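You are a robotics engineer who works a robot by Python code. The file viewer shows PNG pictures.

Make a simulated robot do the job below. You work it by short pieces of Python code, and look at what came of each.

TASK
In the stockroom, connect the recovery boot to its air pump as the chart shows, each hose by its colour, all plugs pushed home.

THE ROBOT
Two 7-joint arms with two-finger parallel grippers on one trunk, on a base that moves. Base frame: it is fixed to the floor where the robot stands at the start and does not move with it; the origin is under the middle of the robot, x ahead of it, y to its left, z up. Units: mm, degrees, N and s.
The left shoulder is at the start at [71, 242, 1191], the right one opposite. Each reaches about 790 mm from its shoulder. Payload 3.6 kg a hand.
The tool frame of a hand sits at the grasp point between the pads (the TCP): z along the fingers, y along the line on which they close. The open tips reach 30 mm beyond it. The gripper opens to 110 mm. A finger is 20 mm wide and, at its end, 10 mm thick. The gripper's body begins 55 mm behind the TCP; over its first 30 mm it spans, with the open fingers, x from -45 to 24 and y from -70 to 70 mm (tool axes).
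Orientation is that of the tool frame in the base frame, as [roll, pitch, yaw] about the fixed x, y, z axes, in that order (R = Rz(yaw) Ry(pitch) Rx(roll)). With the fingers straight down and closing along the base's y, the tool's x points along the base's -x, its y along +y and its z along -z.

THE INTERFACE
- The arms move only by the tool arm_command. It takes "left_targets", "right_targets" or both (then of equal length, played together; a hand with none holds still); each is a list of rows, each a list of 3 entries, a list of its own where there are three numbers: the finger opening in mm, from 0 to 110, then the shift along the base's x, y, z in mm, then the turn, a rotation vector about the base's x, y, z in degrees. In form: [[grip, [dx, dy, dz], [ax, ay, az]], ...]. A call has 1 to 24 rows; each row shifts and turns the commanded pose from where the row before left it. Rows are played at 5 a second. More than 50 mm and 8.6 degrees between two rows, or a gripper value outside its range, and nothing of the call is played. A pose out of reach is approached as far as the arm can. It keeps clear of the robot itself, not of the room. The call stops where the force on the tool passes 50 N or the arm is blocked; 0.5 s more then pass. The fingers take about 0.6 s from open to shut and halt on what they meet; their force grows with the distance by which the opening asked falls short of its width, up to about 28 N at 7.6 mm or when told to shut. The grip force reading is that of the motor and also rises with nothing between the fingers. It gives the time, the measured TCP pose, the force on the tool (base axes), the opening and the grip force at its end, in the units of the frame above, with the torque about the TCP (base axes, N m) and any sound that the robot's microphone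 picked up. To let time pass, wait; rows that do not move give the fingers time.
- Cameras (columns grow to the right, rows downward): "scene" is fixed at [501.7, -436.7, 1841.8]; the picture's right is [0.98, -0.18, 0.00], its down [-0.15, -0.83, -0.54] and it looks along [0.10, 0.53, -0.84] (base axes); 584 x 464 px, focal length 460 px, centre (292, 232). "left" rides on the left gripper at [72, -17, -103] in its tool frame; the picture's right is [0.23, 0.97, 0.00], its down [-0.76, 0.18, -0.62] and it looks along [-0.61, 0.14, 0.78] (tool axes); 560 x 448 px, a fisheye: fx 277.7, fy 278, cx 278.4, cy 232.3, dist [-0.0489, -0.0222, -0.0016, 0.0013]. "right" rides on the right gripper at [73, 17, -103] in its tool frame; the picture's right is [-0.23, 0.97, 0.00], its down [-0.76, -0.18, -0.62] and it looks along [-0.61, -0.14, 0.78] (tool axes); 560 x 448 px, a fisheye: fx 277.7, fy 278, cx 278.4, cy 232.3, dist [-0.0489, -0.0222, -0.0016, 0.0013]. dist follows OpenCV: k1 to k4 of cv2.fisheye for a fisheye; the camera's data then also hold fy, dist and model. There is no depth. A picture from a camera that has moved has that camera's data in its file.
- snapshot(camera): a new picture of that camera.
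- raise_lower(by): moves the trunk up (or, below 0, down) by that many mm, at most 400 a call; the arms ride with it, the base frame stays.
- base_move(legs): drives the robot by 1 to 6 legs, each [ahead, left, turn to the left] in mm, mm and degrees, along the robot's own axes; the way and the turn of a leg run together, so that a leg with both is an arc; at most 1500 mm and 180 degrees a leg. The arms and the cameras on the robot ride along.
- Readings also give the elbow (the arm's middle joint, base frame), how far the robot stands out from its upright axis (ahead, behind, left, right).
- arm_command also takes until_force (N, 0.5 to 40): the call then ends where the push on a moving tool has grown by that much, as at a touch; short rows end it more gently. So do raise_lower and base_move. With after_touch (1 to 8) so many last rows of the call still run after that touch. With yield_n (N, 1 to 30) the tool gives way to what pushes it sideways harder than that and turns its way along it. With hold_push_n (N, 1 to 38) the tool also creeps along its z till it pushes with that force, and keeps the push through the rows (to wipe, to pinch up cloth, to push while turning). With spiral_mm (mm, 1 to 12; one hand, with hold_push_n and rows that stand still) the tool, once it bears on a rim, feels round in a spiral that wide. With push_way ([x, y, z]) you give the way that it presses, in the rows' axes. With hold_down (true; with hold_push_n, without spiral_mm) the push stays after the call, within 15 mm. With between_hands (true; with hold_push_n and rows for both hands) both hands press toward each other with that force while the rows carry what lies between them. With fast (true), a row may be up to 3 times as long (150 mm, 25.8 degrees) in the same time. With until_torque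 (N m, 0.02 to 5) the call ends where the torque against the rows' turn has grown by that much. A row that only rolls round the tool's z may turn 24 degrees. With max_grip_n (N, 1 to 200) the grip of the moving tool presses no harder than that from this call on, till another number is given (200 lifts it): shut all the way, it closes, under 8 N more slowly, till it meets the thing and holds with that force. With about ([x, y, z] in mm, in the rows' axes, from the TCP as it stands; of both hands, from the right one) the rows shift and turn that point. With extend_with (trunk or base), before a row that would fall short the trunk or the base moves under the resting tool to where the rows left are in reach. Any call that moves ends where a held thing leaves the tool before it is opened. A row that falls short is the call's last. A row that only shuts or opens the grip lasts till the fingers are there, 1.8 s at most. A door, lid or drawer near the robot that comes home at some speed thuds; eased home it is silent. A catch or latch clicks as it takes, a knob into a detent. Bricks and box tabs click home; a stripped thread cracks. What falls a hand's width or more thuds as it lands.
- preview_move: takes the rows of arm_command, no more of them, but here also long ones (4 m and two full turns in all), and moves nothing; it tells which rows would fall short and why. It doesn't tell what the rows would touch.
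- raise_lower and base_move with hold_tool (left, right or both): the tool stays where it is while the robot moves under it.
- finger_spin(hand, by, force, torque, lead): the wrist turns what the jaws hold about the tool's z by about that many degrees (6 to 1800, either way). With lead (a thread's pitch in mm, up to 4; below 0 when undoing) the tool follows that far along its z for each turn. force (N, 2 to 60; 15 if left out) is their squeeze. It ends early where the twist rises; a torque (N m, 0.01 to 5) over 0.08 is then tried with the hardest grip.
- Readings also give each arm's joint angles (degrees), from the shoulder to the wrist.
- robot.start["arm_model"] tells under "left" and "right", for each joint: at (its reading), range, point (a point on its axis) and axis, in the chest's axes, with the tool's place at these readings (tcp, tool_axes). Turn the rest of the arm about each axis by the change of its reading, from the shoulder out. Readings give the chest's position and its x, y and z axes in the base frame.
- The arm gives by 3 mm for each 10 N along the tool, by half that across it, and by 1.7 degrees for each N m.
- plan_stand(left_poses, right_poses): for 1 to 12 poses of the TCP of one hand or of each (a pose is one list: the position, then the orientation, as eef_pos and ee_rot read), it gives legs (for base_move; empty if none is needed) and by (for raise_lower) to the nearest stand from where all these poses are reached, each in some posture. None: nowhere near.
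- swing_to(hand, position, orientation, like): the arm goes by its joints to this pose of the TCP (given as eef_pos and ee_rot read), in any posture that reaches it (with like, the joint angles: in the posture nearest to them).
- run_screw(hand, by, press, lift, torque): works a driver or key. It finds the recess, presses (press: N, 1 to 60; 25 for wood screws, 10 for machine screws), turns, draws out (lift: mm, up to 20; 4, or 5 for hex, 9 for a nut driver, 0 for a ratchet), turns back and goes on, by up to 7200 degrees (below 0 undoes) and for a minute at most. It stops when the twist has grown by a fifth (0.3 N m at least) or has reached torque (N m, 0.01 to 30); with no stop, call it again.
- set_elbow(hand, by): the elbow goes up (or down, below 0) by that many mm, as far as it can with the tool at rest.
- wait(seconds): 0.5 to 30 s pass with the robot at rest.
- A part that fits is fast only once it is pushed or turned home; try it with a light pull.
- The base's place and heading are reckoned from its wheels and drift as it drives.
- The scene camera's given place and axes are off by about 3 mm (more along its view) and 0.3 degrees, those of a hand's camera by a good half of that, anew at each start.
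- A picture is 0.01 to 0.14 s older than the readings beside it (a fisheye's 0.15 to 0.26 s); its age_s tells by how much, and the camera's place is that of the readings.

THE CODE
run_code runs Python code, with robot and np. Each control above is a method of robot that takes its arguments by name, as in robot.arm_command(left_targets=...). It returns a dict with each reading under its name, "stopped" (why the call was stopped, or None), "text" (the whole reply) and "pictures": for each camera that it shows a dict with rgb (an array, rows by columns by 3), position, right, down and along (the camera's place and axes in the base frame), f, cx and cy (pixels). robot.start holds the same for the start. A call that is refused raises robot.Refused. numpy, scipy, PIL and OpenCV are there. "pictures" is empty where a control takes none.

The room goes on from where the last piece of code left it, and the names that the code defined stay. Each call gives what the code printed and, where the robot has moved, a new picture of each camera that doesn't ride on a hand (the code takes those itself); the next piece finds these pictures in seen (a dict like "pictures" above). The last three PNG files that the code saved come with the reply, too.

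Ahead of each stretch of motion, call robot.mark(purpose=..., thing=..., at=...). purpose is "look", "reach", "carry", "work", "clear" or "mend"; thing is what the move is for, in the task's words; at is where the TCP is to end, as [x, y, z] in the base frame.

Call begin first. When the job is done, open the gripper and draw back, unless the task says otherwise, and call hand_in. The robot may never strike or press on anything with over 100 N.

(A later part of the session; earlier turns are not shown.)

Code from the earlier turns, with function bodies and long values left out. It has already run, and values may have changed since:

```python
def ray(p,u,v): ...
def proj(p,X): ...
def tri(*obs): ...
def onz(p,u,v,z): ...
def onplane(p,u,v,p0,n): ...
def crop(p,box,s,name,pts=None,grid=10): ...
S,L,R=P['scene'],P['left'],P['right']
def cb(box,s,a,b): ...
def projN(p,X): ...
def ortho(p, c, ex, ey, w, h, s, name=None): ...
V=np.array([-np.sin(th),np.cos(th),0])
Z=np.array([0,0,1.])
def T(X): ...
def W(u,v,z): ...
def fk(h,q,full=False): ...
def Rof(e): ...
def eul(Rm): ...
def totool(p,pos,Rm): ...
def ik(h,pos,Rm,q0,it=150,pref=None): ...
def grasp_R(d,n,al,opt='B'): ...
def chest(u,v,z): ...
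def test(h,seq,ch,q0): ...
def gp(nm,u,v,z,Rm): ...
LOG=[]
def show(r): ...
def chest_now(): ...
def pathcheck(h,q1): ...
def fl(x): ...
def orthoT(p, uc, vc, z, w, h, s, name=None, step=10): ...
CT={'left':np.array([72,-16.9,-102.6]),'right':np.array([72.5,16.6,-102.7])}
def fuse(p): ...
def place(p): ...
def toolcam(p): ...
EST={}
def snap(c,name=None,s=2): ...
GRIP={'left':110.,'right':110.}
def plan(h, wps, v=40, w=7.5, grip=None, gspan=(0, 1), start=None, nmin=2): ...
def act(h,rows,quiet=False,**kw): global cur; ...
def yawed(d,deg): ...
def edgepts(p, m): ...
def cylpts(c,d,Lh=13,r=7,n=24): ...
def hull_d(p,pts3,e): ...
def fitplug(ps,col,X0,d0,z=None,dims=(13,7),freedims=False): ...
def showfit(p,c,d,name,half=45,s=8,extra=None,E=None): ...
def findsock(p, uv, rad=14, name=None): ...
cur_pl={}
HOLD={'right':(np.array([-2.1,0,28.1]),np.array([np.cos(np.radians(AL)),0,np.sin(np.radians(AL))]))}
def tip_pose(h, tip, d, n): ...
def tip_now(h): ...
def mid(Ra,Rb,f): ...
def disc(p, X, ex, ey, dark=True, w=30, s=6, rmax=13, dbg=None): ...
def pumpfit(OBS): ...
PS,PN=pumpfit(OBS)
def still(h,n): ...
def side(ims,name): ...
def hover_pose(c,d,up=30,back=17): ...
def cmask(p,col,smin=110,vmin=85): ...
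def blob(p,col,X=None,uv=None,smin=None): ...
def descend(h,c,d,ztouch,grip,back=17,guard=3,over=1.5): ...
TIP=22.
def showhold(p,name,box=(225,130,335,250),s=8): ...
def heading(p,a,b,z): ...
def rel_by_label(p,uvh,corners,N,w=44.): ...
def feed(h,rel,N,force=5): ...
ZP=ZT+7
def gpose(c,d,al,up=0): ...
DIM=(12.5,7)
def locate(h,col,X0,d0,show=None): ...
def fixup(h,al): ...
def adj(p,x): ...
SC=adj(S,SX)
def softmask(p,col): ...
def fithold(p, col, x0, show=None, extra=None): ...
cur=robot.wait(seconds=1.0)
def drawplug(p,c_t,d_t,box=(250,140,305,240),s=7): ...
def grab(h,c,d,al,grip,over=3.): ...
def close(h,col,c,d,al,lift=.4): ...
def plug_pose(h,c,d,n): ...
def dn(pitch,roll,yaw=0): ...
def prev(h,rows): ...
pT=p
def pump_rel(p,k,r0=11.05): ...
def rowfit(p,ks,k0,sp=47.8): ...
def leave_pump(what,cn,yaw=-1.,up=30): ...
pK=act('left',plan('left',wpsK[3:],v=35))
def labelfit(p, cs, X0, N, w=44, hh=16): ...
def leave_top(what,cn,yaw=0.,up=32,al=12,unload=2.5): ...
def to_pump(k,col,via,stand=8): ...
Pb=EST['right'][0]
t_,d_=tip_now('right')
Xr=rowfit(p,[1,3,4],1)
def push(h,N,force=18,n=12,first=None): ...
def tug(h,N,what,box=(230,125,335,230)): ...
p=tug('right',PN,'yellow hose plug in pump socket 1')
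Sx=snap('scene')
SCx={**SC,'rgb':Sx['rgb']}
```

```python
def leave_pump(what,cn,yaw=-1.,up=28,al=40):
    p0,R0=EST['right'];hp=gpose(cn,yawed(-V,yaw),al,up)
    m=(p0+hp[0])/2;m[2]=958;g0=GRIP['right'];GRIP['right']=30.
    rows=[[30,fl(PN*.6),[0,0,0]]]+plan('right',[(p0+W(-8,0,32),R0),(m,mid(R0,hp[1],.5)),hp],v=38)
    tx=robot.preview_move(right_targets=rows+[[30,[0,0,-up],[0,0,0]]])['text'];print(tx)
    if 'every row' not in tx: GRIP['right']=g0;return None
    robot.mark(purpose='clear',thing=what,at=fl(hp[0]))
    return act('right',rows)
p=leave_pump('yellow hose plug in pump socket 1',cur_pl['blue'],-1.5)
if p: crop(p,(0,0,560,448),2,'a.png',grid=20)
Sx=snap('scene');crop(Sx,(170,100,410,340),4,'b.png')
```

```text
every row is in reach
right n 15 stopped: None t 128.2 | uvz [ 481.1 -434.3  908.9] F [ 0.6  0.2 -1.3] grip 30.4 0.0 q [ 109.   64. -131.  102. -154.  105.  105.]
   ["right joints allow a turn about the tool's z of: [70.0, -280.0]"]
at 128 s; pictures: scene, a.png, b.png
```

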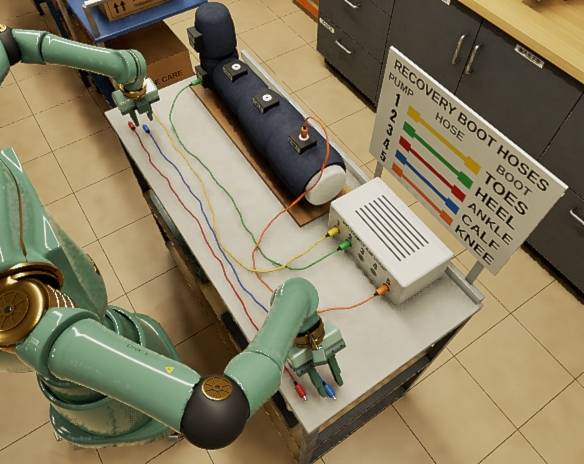

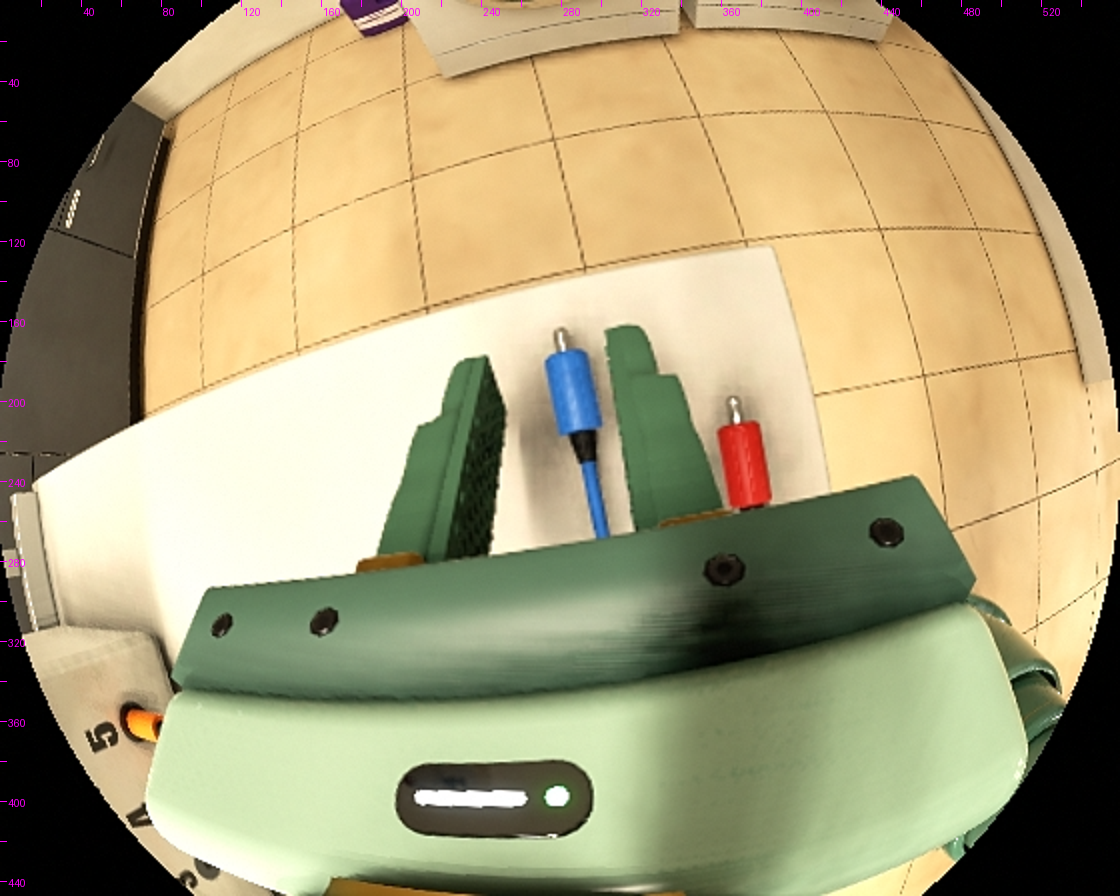

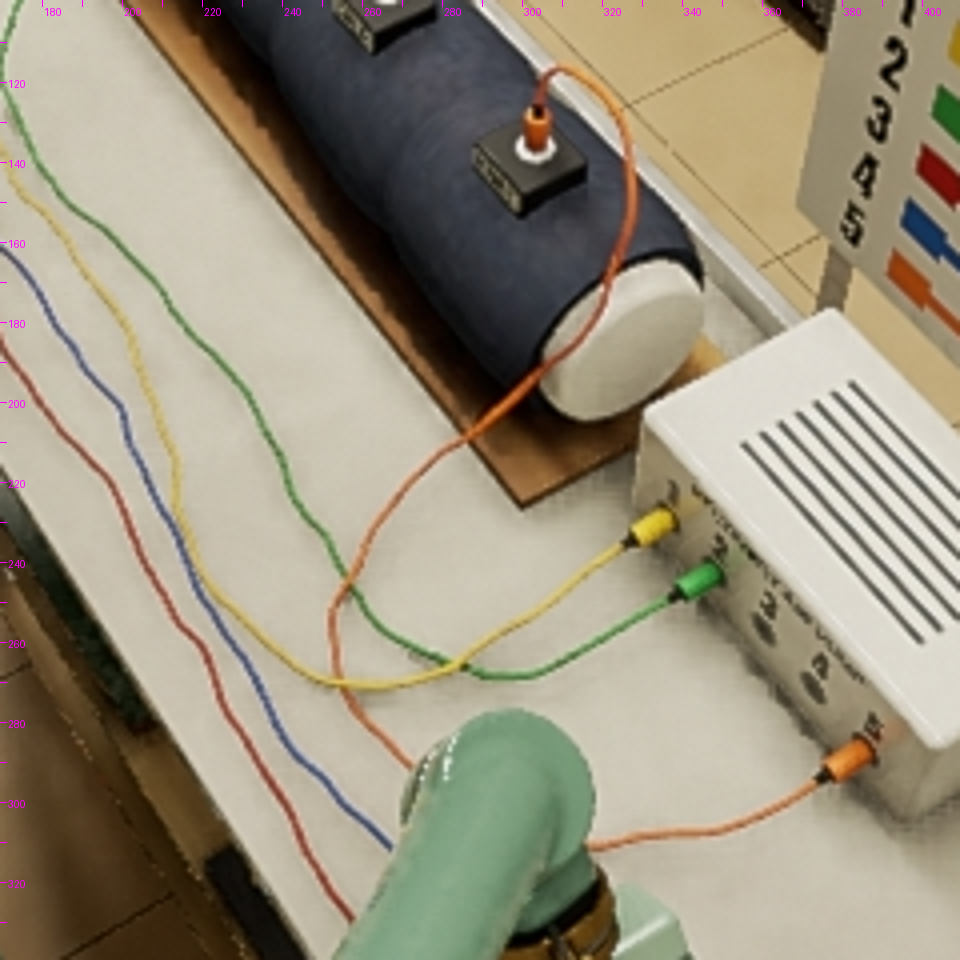

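```python
c,d,rms=locate('right','blue',cur_pl['blue'],-V,'c.png')
assert rms<2 and np.linalg.norm(c-cur_pl['blue'])<8
robot.mark(purpose='reach',thing='blue hose, pump-end plug',at=fl(gpose(c,d,40)[0]))
p=grab('right',c-Z*1,d,40,30,over=4.)
pGr=close('right','blue',c,d,40)
```

```text
blue [ 479.5 -452.2  857.7] yaw -0.4 rms 0.41
right n 11 stopped: stopped in row 11 (right hand): the force on the tool changed by as much as was asked; the commanded pose now lies on the row's line, as far along as the tool got t 130.8 | uvz [ 479.9 -435.2  879.3] F [-1.4 -0.8  1.8] grip 30.0 0.1 q [ 106.   62. -132.   99. -154.  100.  109.]
   ["right joints allow a turn about the tool's z of: [70.0, -290.0]", "stopped in row 11 (right hand): the force on the tool changed by as much as was asked; the commanded pose now lies on the row's line, as far along as the tool got"]
in tool: along 16.5 side -0.9 table 849.9 yaw 0.7 rms 0.51
right n 2 stopped: None t 131.7 | uvz [ 480.5 -435.5  879.6] F [-0.1  0.8 -0.6] grip 13.4 28.4 q [ 106.   62. -132.   99. -154.  100.  109.]
   ["right joints allow a turn about the tool's z of: [70.0, -280.0]"]
at 132 s; pictures: scene, c.png, b.png, a.png
```

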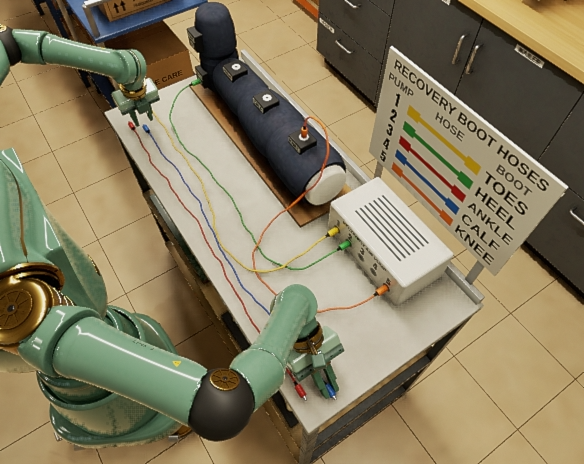

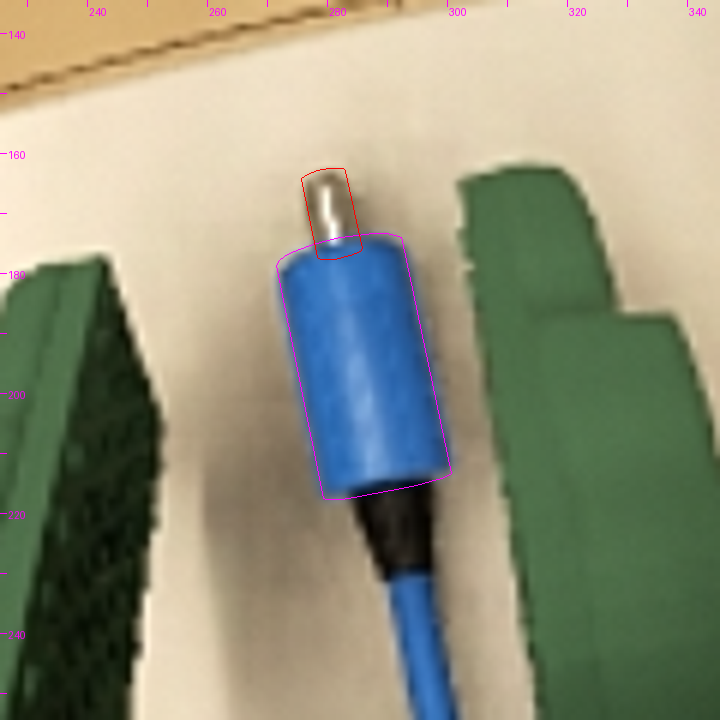

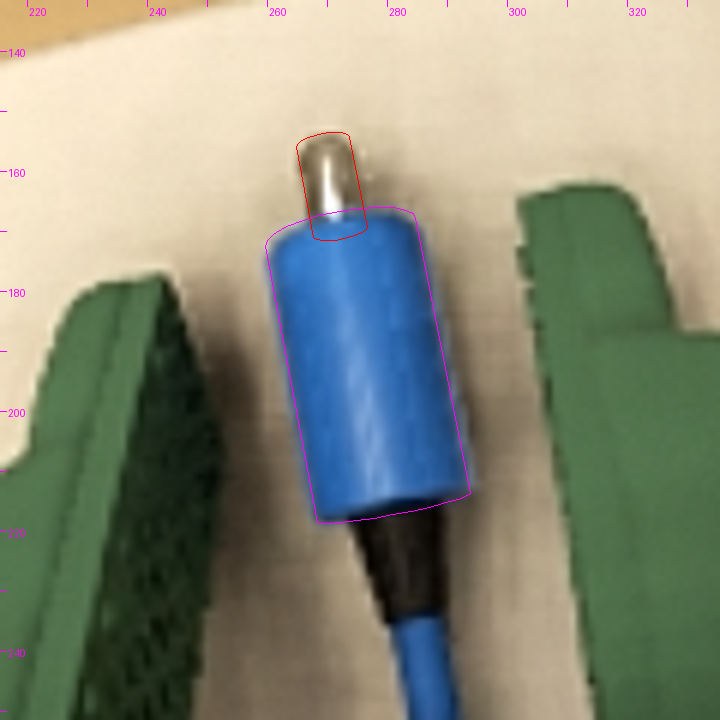

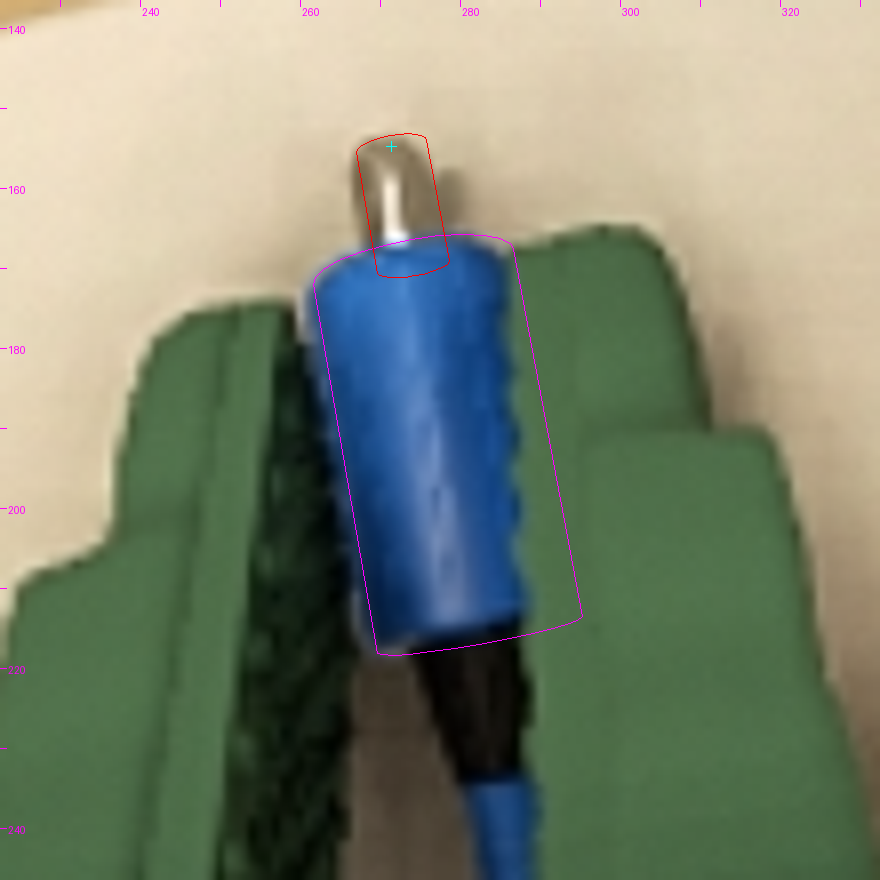

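```python
w_=to_pump(4,'blue',[((535,-370,932),.45),((620,-308,932),.92)]);rows=plan('right',w_,v=32);prev('right',rows)
p=act('right',rows)
t_,d_=tip_now('right')
side([crop(pGr,(235,110,315,250),6,None),crop(p,(235,110,315,250),6,None,pts=[t_,PS[4]])],'a.png');crop(p,(0,0,560,448),2,'b.png',grid=20)
Xr=rowfit(p,[3,4],4);print('tip',T(t_),'rel',T(Xr-t_))
```

```text
every row is in reach
right n 14 stopped: None t 134.9 | uvz [ 675.7 -298.   913.3] F [ 0.5 -0.2  0. ] grip 13.4 28.1 q [ 103.   53. -123.   85. -133.   37.   51.]
   ["right joints allow a turn about the tool's z of: [170.0, -240.0]"]
row fit [ 721.3 -297.9  889.6] yaw -0.85 res [-0. -0.  0.  0.  0.] radii [np.float64(11.13), np.float64(11.26)]
tip [ 714.2 -298.4  890.7] rel [ 7.2  0.5 -1.2]
at 135 s; pictures: scene, a.png, b.png
```

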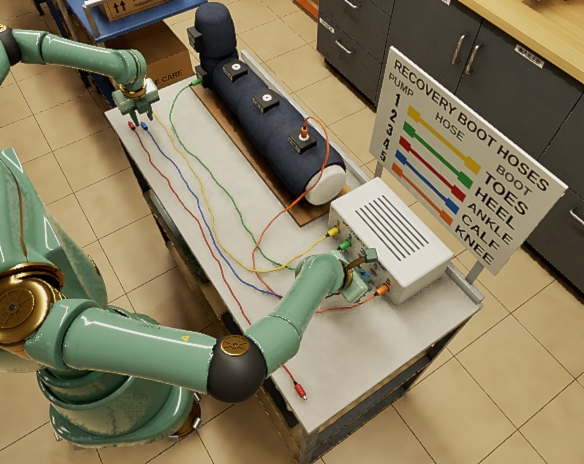

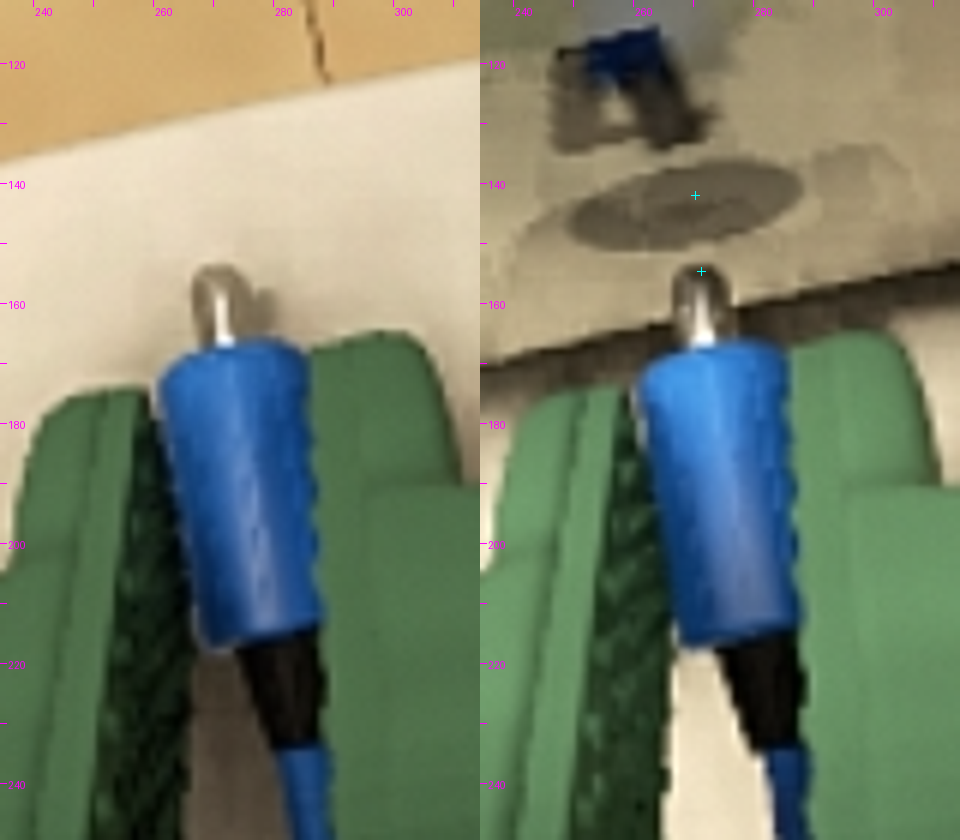

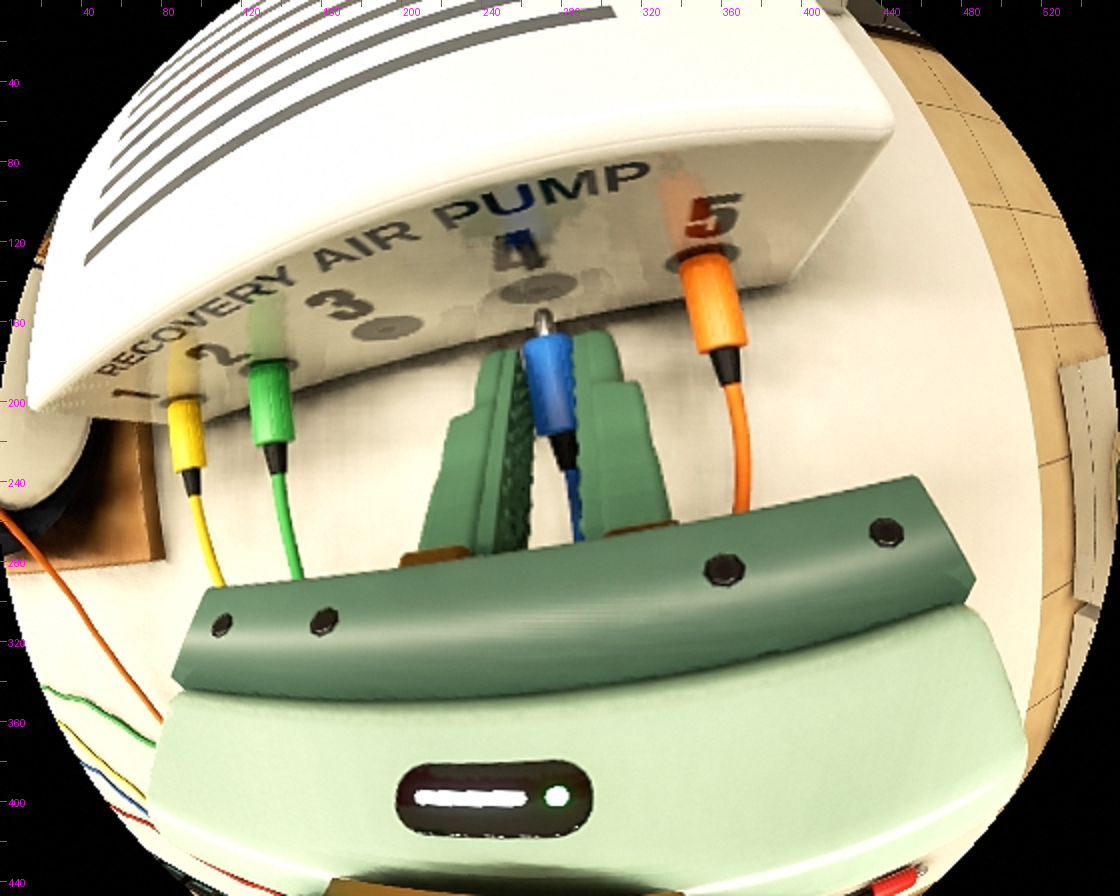

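```python
robot.mark(purpose='work',thing='push blue hose plug home in pump socket 4',at=fl(EST['right'][0]+16*PN))
Pb=EST['right'][0]
p=feed('right',Xr-t_+Z*1.4,PN);print('moved',T(EST['right'][0]-Pb))
crop(p,(230,115,320,215),10,'a.png',pts=[tip_now('right')[0]])
```

```text
right n 11 stopped: stopped in row 8 (right hand): the force on the tool changed by as much as was asked; the commanded pose now lies on the row's line, as far along as the tool got t 137.1 | uvz [ 684.2 -297.4  913.5] F [-2.3 -1.2  1.4] grip 13.4 27.5 q [ 102.   51. -123.   83. -131.   36.   49.]
   ["right joints allow a turn about the tool's z of: [170.0, -240.0]", "stopped in row 8 (right hand): the force on the tool changed by as much as was asked; the commanded pose now lies on the row's line, as far along as the tool got"]
moved [8.6 0.5 0.2]
at 137 s; pictures: scene, a.png
```

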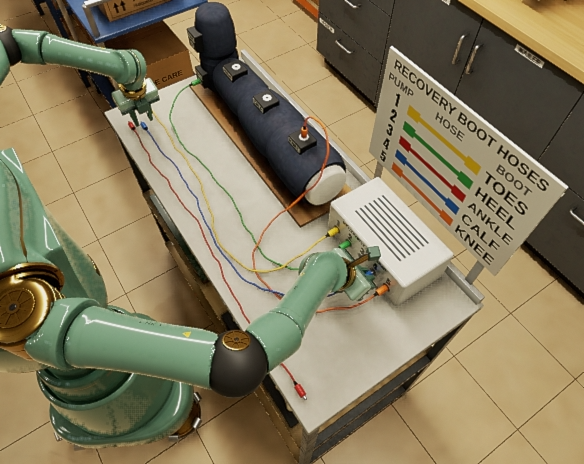

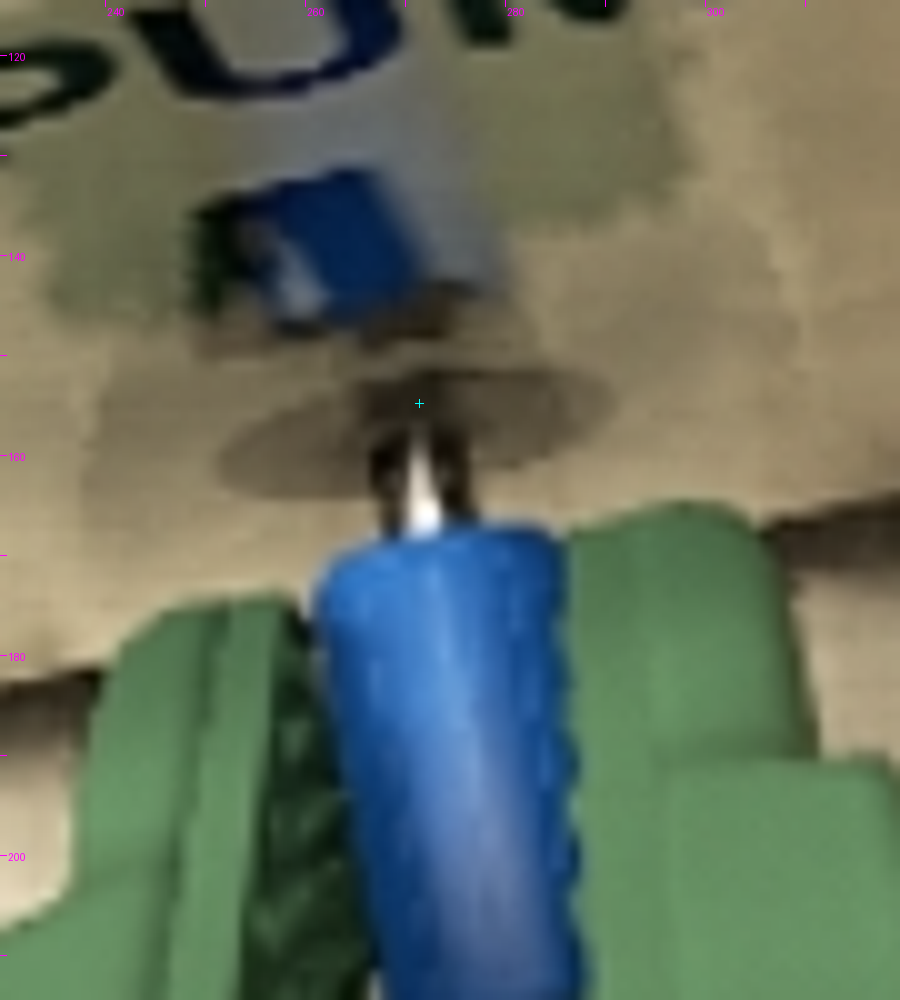

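```python
p=push('right',PN,first=W(.5,0,.3))
if 'snap' in cur['text']:
    p=tug('right',PN,'blue hose plug in pump socket 4')
else: crop(p,(230,125,320,225),10,'a.png')
Sx=snap('scene');SCx={**SC,'rgb':Sx['rgb']}
cen,m=blob(SCx,'red',cur_pl['red']);print(T(onz(SCx,*cen,ZP)),T(cur_pl['red']))
```

```text
right n 13 stopped: stopped in row 12 (right hand): the force on the tool changed by as much as was asked; the commanded pose now lies on the row's line, as far along as the tool got t 140.0 | uvz [ 691.5 -296.5  914. ] F [-5.8 -2.5  3.5] grip 13.4 27.8 q [ 102.   50. -122.   80. -127.   37.   46.]
   ["right joints allow a turn about the tool's z of: [170.0, -240.0]", 'heard: snap', "stopped in row 12 (right hand): the force on the tool changed by as much as was asked; the commanded pose now lies on the row's line, as far along as the tool got"]
moved [7.2 1.  0.5]
right n 7 stopped: stopped in row 7 (right hand): the force on the tool changed by as much as was asked; the commanded pose now lies on the row's line, as far along as the tool got t 141.8 | uvz [ 690.3 -297.4  913.5] F [ 1.9 -1.4  0. ] grip 13.4 27.9 q [ 102.   50. -122.   81. -130.   36.   48.]
   ["right joints allow a turn about the tool's z of: [170.0, -240.0]", "stopped in row 7 (right hand): the force on the tool changed by as much as was asked; the commanded pose now lies on the row's line, as far along as the tool got"]
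moved [-1.1 -1.  -0.5]
[ 431.2 -417.1  857.7] [ 431.4 -418.3  857.4]
at 142 s; pictures: scene, a.png
```

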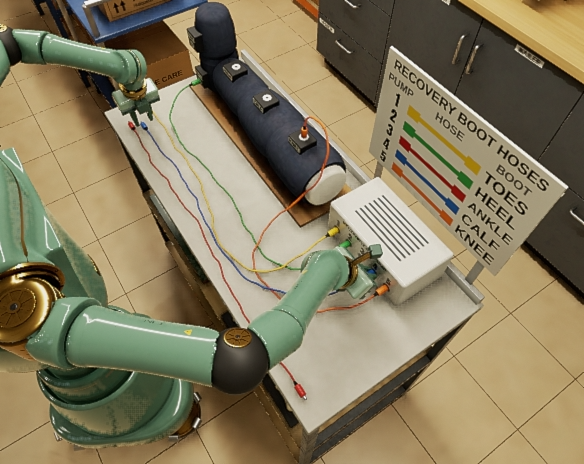

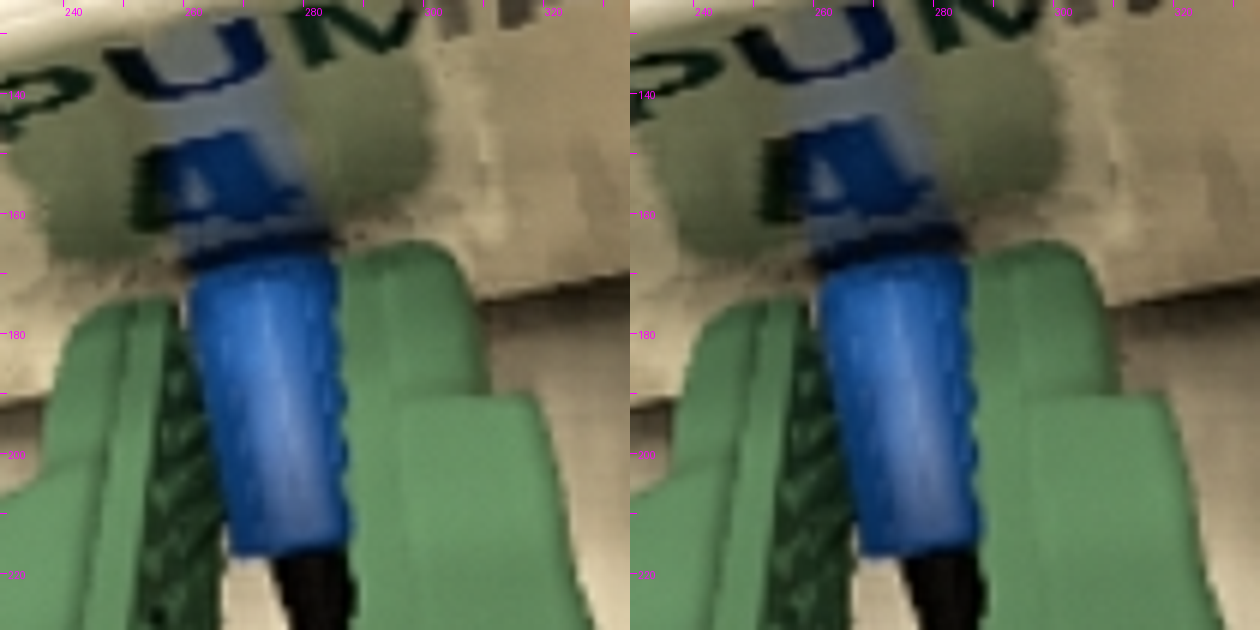

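```python
p=leave_pump('blue hose plug in pump socket 4',cur_pl['red'],-2)
if p: crop(p,(0,0,560,448),2,'a.png',grid=20)
Sx=snap('scene');crop(Sx,(110,80,410,340),3.5,'b.png')
c,d,rms=locate('left','blue',cur_pl['fblue']+W(0,8,0),V)
pl_=LOG[-1];crop(pl_,(180,20,420,280),4,'c.png',pts=[c,c+22*d])
for k in('red','yellow'):
    c_,d_,yw,dm,rms_=fitplug([pl_],k,cur_pl['f'+k],V,z=ZP,dims=DIM);print(k,T(c_),yw,rms_);cur_pl['f'+k]=c_
```

```text
every row is in reach
right n 15 stopped: None t 145.5 | uvz [ 432.2 -398.6  908.3] F [ 0.9 -0.1  0.2] grip 30.3 0.1 q [ 110.   67. -132.  115. -161.  113.  110.]
   ["right joints allow a turn about the tool's z of: [60.0, -290.0]"]
blue [485.1 476.1 857.7] yaw 0.5 rms 0.46
red [455.2 497.7 857.7] -2.240014425641254 0.7725041499976408
yellow [534.2 559.7 857.7] -2.3890475078432956 0.5806246263561317
at 146 s; pictures: scene, a.png, b.png, c.png
```

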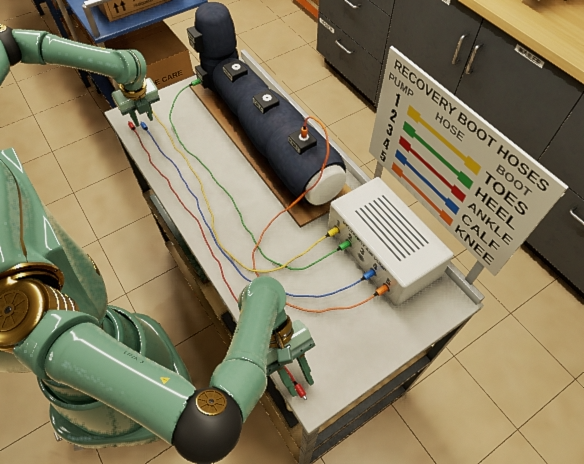

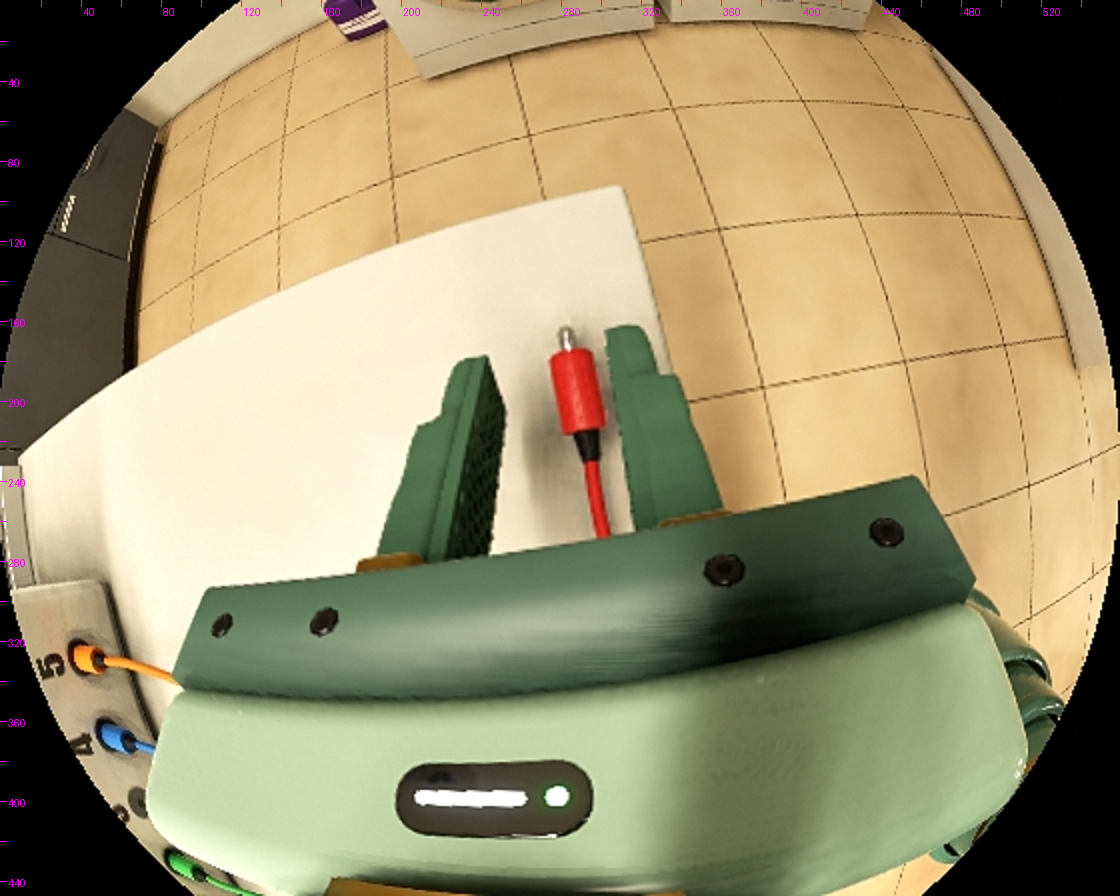

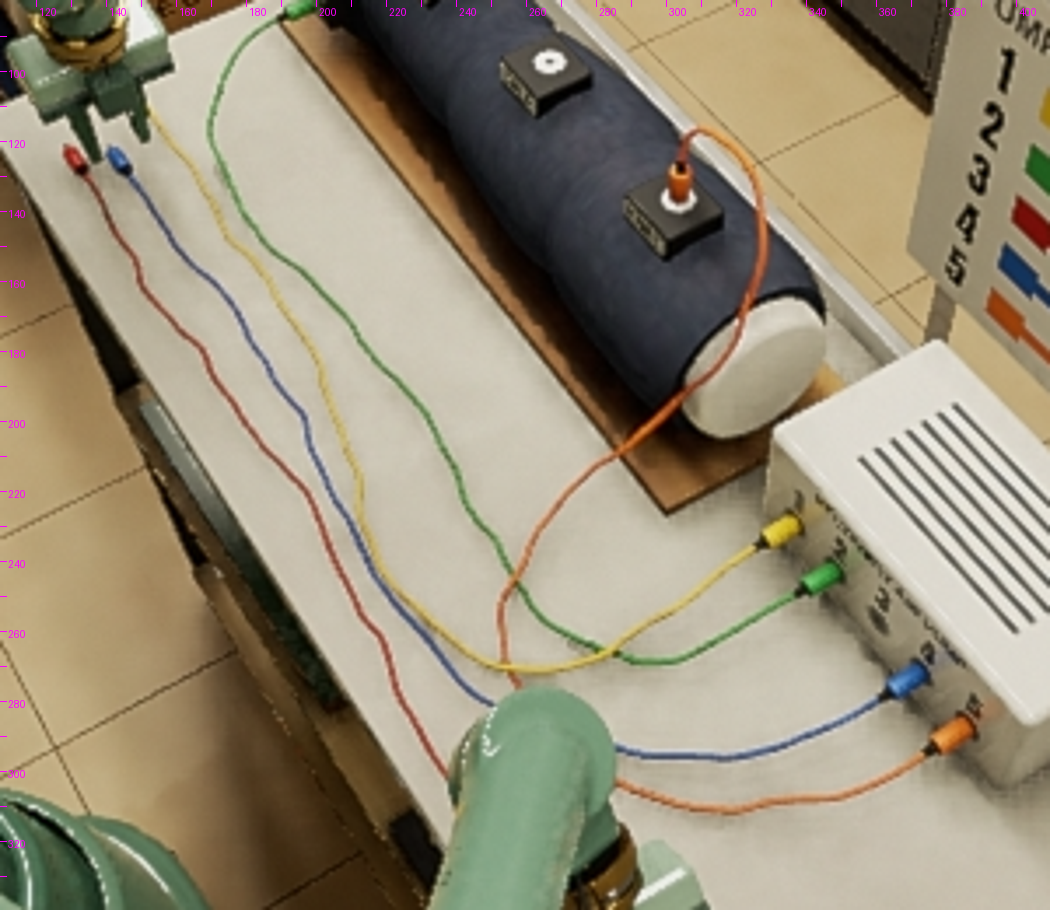

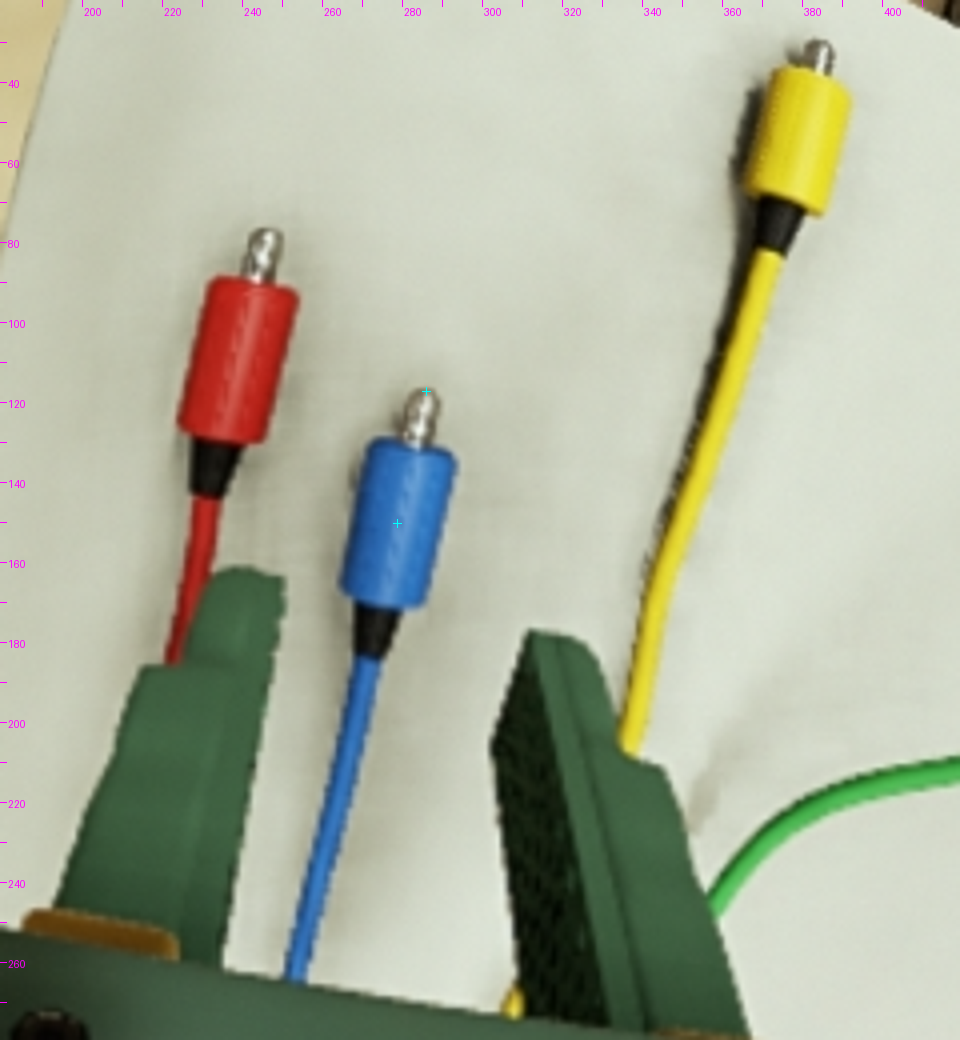

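```python
robot.mark(purpose='reach',thing='blue hose, boot-end plug',at=fl(gpose(c,d,12)[0]))
p=act('left',plan('left',[gpose(c,d,12,17)],v=12,grip=22))
c,d,rms=locate('left','blue',c,V,'c.png')
assert rms<2
p=grab('left',c,d,12,22)
assert cur['stopped']
pG=close('left','blue',c,d,12);print(HOLD['left'])
```

```text
left n 3 stopped: None t 146.9 | uvz [485.6 469.7 900. ] F [-0.2 -0.2 -0.6] grip 21.4 0.0 q [  82.   66.  -90.  106.  103. -104.  -15.]
   ["left joints allow a turn about the tool's z of: [160.0, -190.0]"]
blue [485.3 476.1 857.7] yaw -0.5 rms 0.43
left n 8 stopped: stopped in row 8 (left hand): the force on the tool changed by as much as was asked; the commanded pose now lies on the row's line, as far along as the tool got t 149.0 | uvz [485.  469.8 882.3] F [-1.9  0.3  0.7] grip 21.7 0.1 q [  80.   65.  -90.  104.  100. -101.  -17.]
   ["left joints allow a turn about the tool's z of: [150.0, -190.0]", "stopped in row 8 (left hand): the force on the tool changed by as much as was asked; the commanded pose now lies on the row's line, as far along as the tool got"]
in tool: along 6.4 side -0.2 table 850.9 yaw 0.4 rms 0.60
left n 2 stopped: None t 150.0 | uvz [484.5 470.2 882.9] F [ 0.5 -0.3  1.4] grip 13.4 27.5 q [  80.   65.  -90.  104.  100. -102.  -17.]
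   ["left joints allow a turn about the tool's z of: [150.0, -190.0]"]
(array([ 1.1,  0. , 25.4]), array([1. , 0. , 0.2]))
at 150 s; pictures: scene, c.png, b.png, a.png
```

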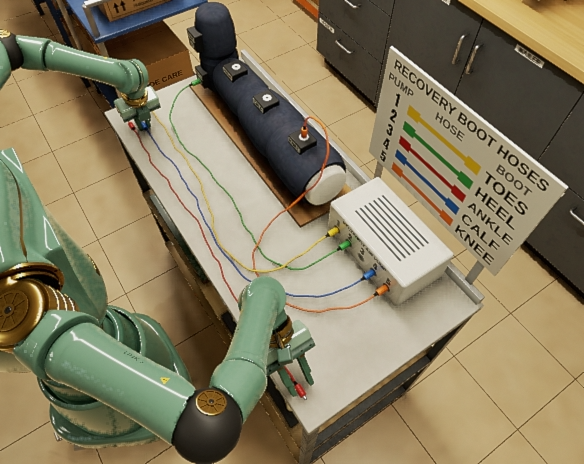

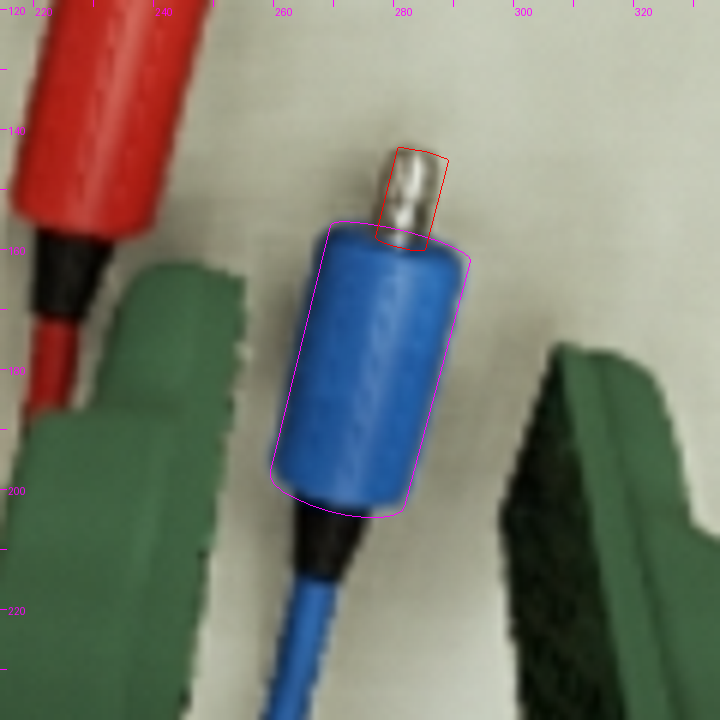

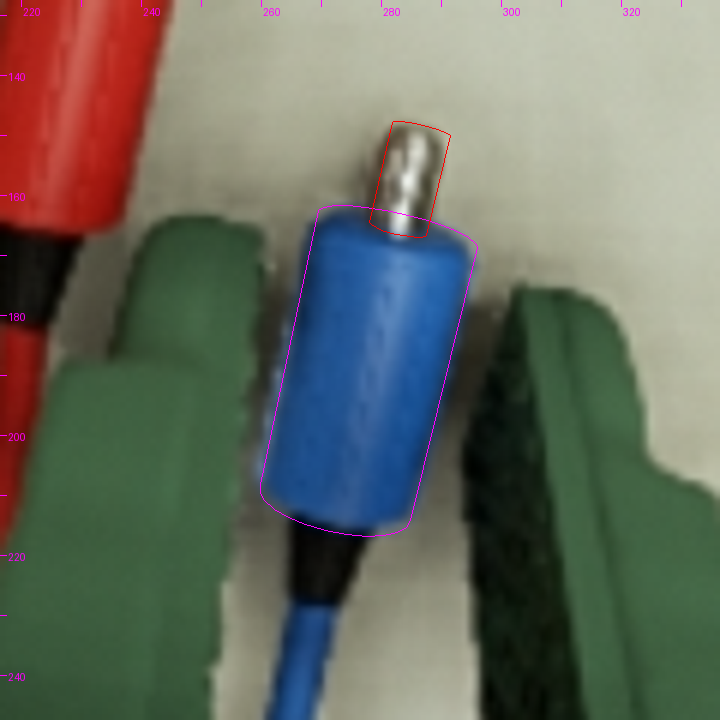

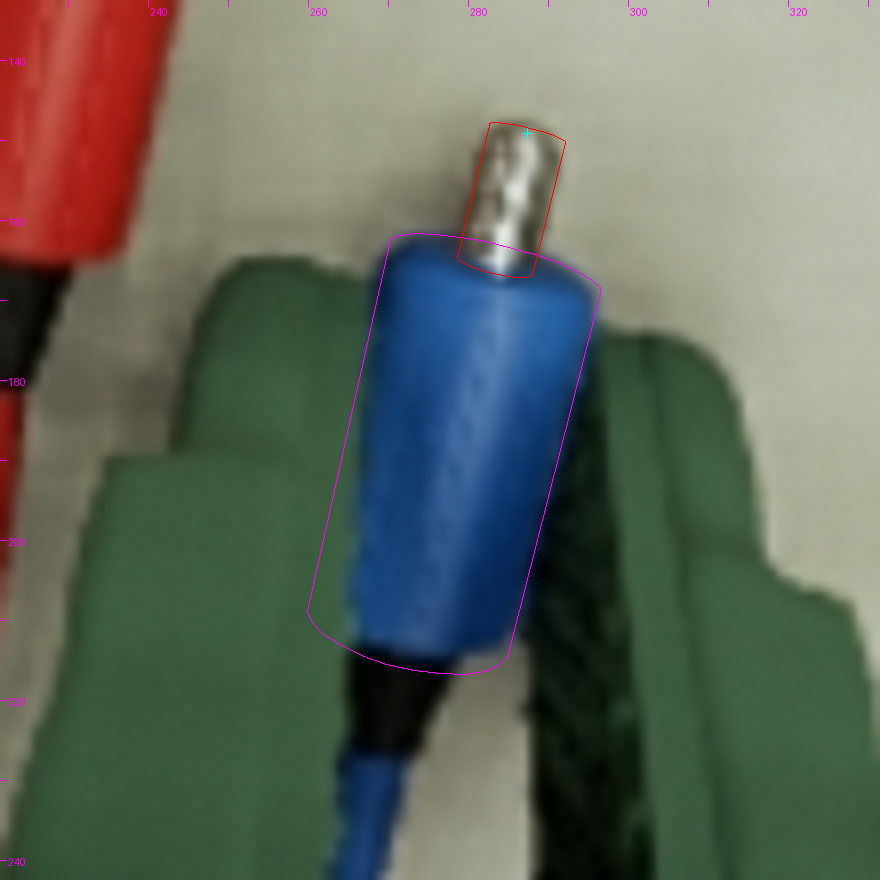

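```python
crop(pK,(490,115,560,195),10,'a.png');crop(pT,(255,115,335,185),10,'b.png')
S0={**SC,'rgb':S['rgb']}
crop(S0,(215,52,285,117),12,'c.png')
```

```text
at 150 s; pictures: a.png, b.png, c.png
```

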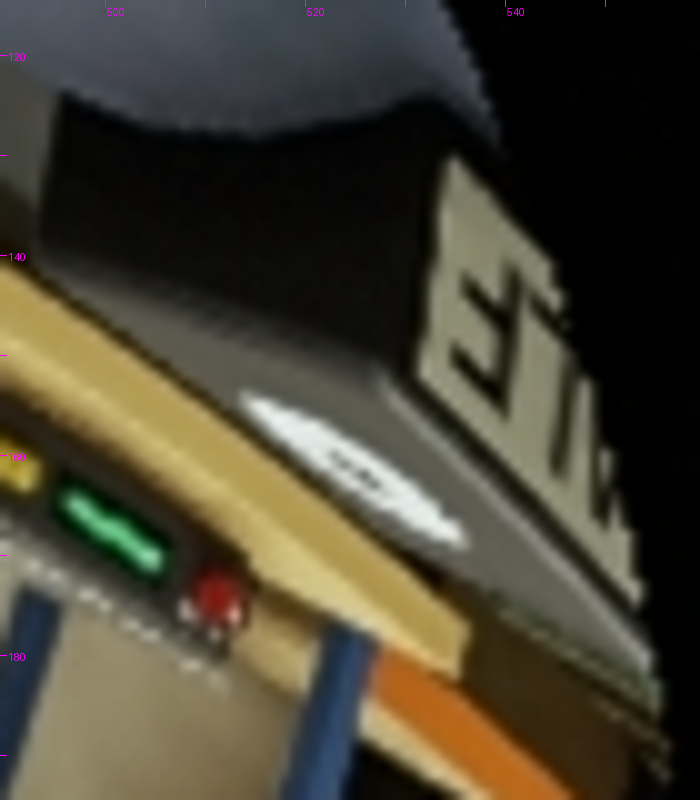

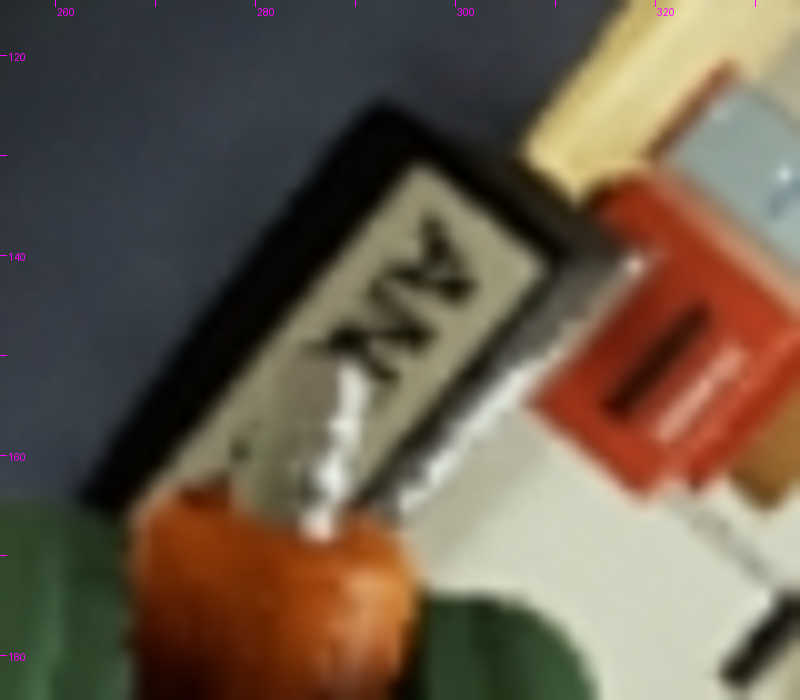

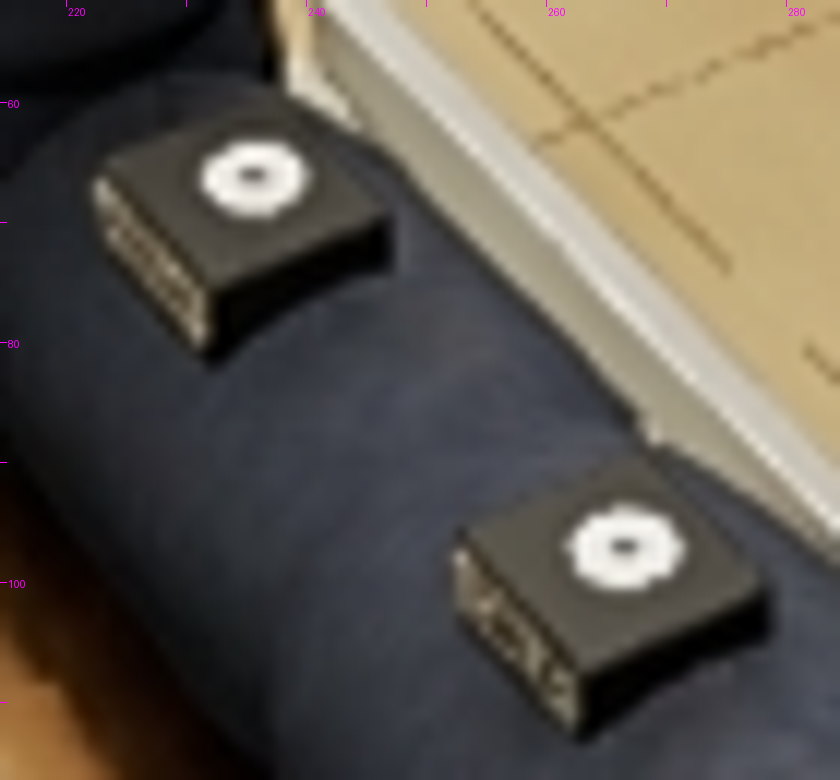

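```python
oc=(SC,*cb((215,52),12,625,546));oa=(SC,*cb((215,52),12,254,175))
CALF,e=tri(oc,(pK,*cb((490,115),10,355,470)));print('calf',T(CALF),e)
ANKLE,e=tri(oa,(pT,*cb((255,115),10,466,435)));print('ankle',T(ANKLE),e)
p0,R0=EST['left'];c0=p0+R0@HOLD['left'][0];YK=-8
wps=[plug_pose('left',c0+W(2,-3,30),*dn(0,6,0)),plug_pose('left',W(540,440,955),*dn(3,45)),plug_pose('left',W(610,355,1040),*dn(32,74)),plug_pose('left',W(690,265,1092),*dn(70,87,YK/2)),plug_pose('left',CALF+W(-10,2,48+TIP),*dn(90,90,YK))]
for a in wps: print(T(a[0]),'plug dir',T(a[1]@HOLD['left'][1]),'cam',T(a[0]+a[1]@CT['left']))
rows=plan('left',wps,v=38);print(len(rows));prev('left',rows)
test('left',[(str(i),a[0],a[1]) for i,a in enumerate(wps)],chest_now(),cur['left_joint angles'])
```

```text
calf [ 754.2  201.2 1031.3] [0.7, 0.7]
ankle [ 757.5  367.2 1017.9] [0.2, 0.2]
[483.9 467.3 912.8] plug dir [-0.  1.  0.] cam [ 455.   516.4 1025.7]
[522.6 434.5 972.7] plug dir [ 0.   1.  -0.1] cam [ 429.1  487.2 1039.7]
[ 586.3  353.2 1049.2] plug dir [-0.   0.8 -0.5] cam [ 470.8  403.  1036.3]
[ 665.4  265.7 1098.5] plug dir [ 0.   0.3 -0.9] cam [ 550.1  280.4 1048.6]
[ 719.8  206.6 1107.7] plug dir [ 0.  0. -1.] cam [ 603.2  206.  1058.6]
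20
every row is in reach
0        [  74.   69.  -79.  112.   98. -104.  -13.] err 0 0 way 0 elbow [ 235.  598. 1142.]
1        [ 59.  75. -66. 130.  54. -83.   3.] err 0 0 way 0 elbow [ 195.  612. 1137.]
2        [ 53.  61. -54. 129.  29. -79.  34.] err 0 0 way 0 elbow [ 238.  579. 1083.]
3        [ 55.  36. -45. 113.  23. -77.  55.] err 0 0 way 0 elbow [ 314.  482. 1025.]
4        [ 59.  23. -43.  98.  21. -68.  63.] err 0 0 way 0 elbow [ 351.  419. 1025.]
at 150 s; pictures: scene
```

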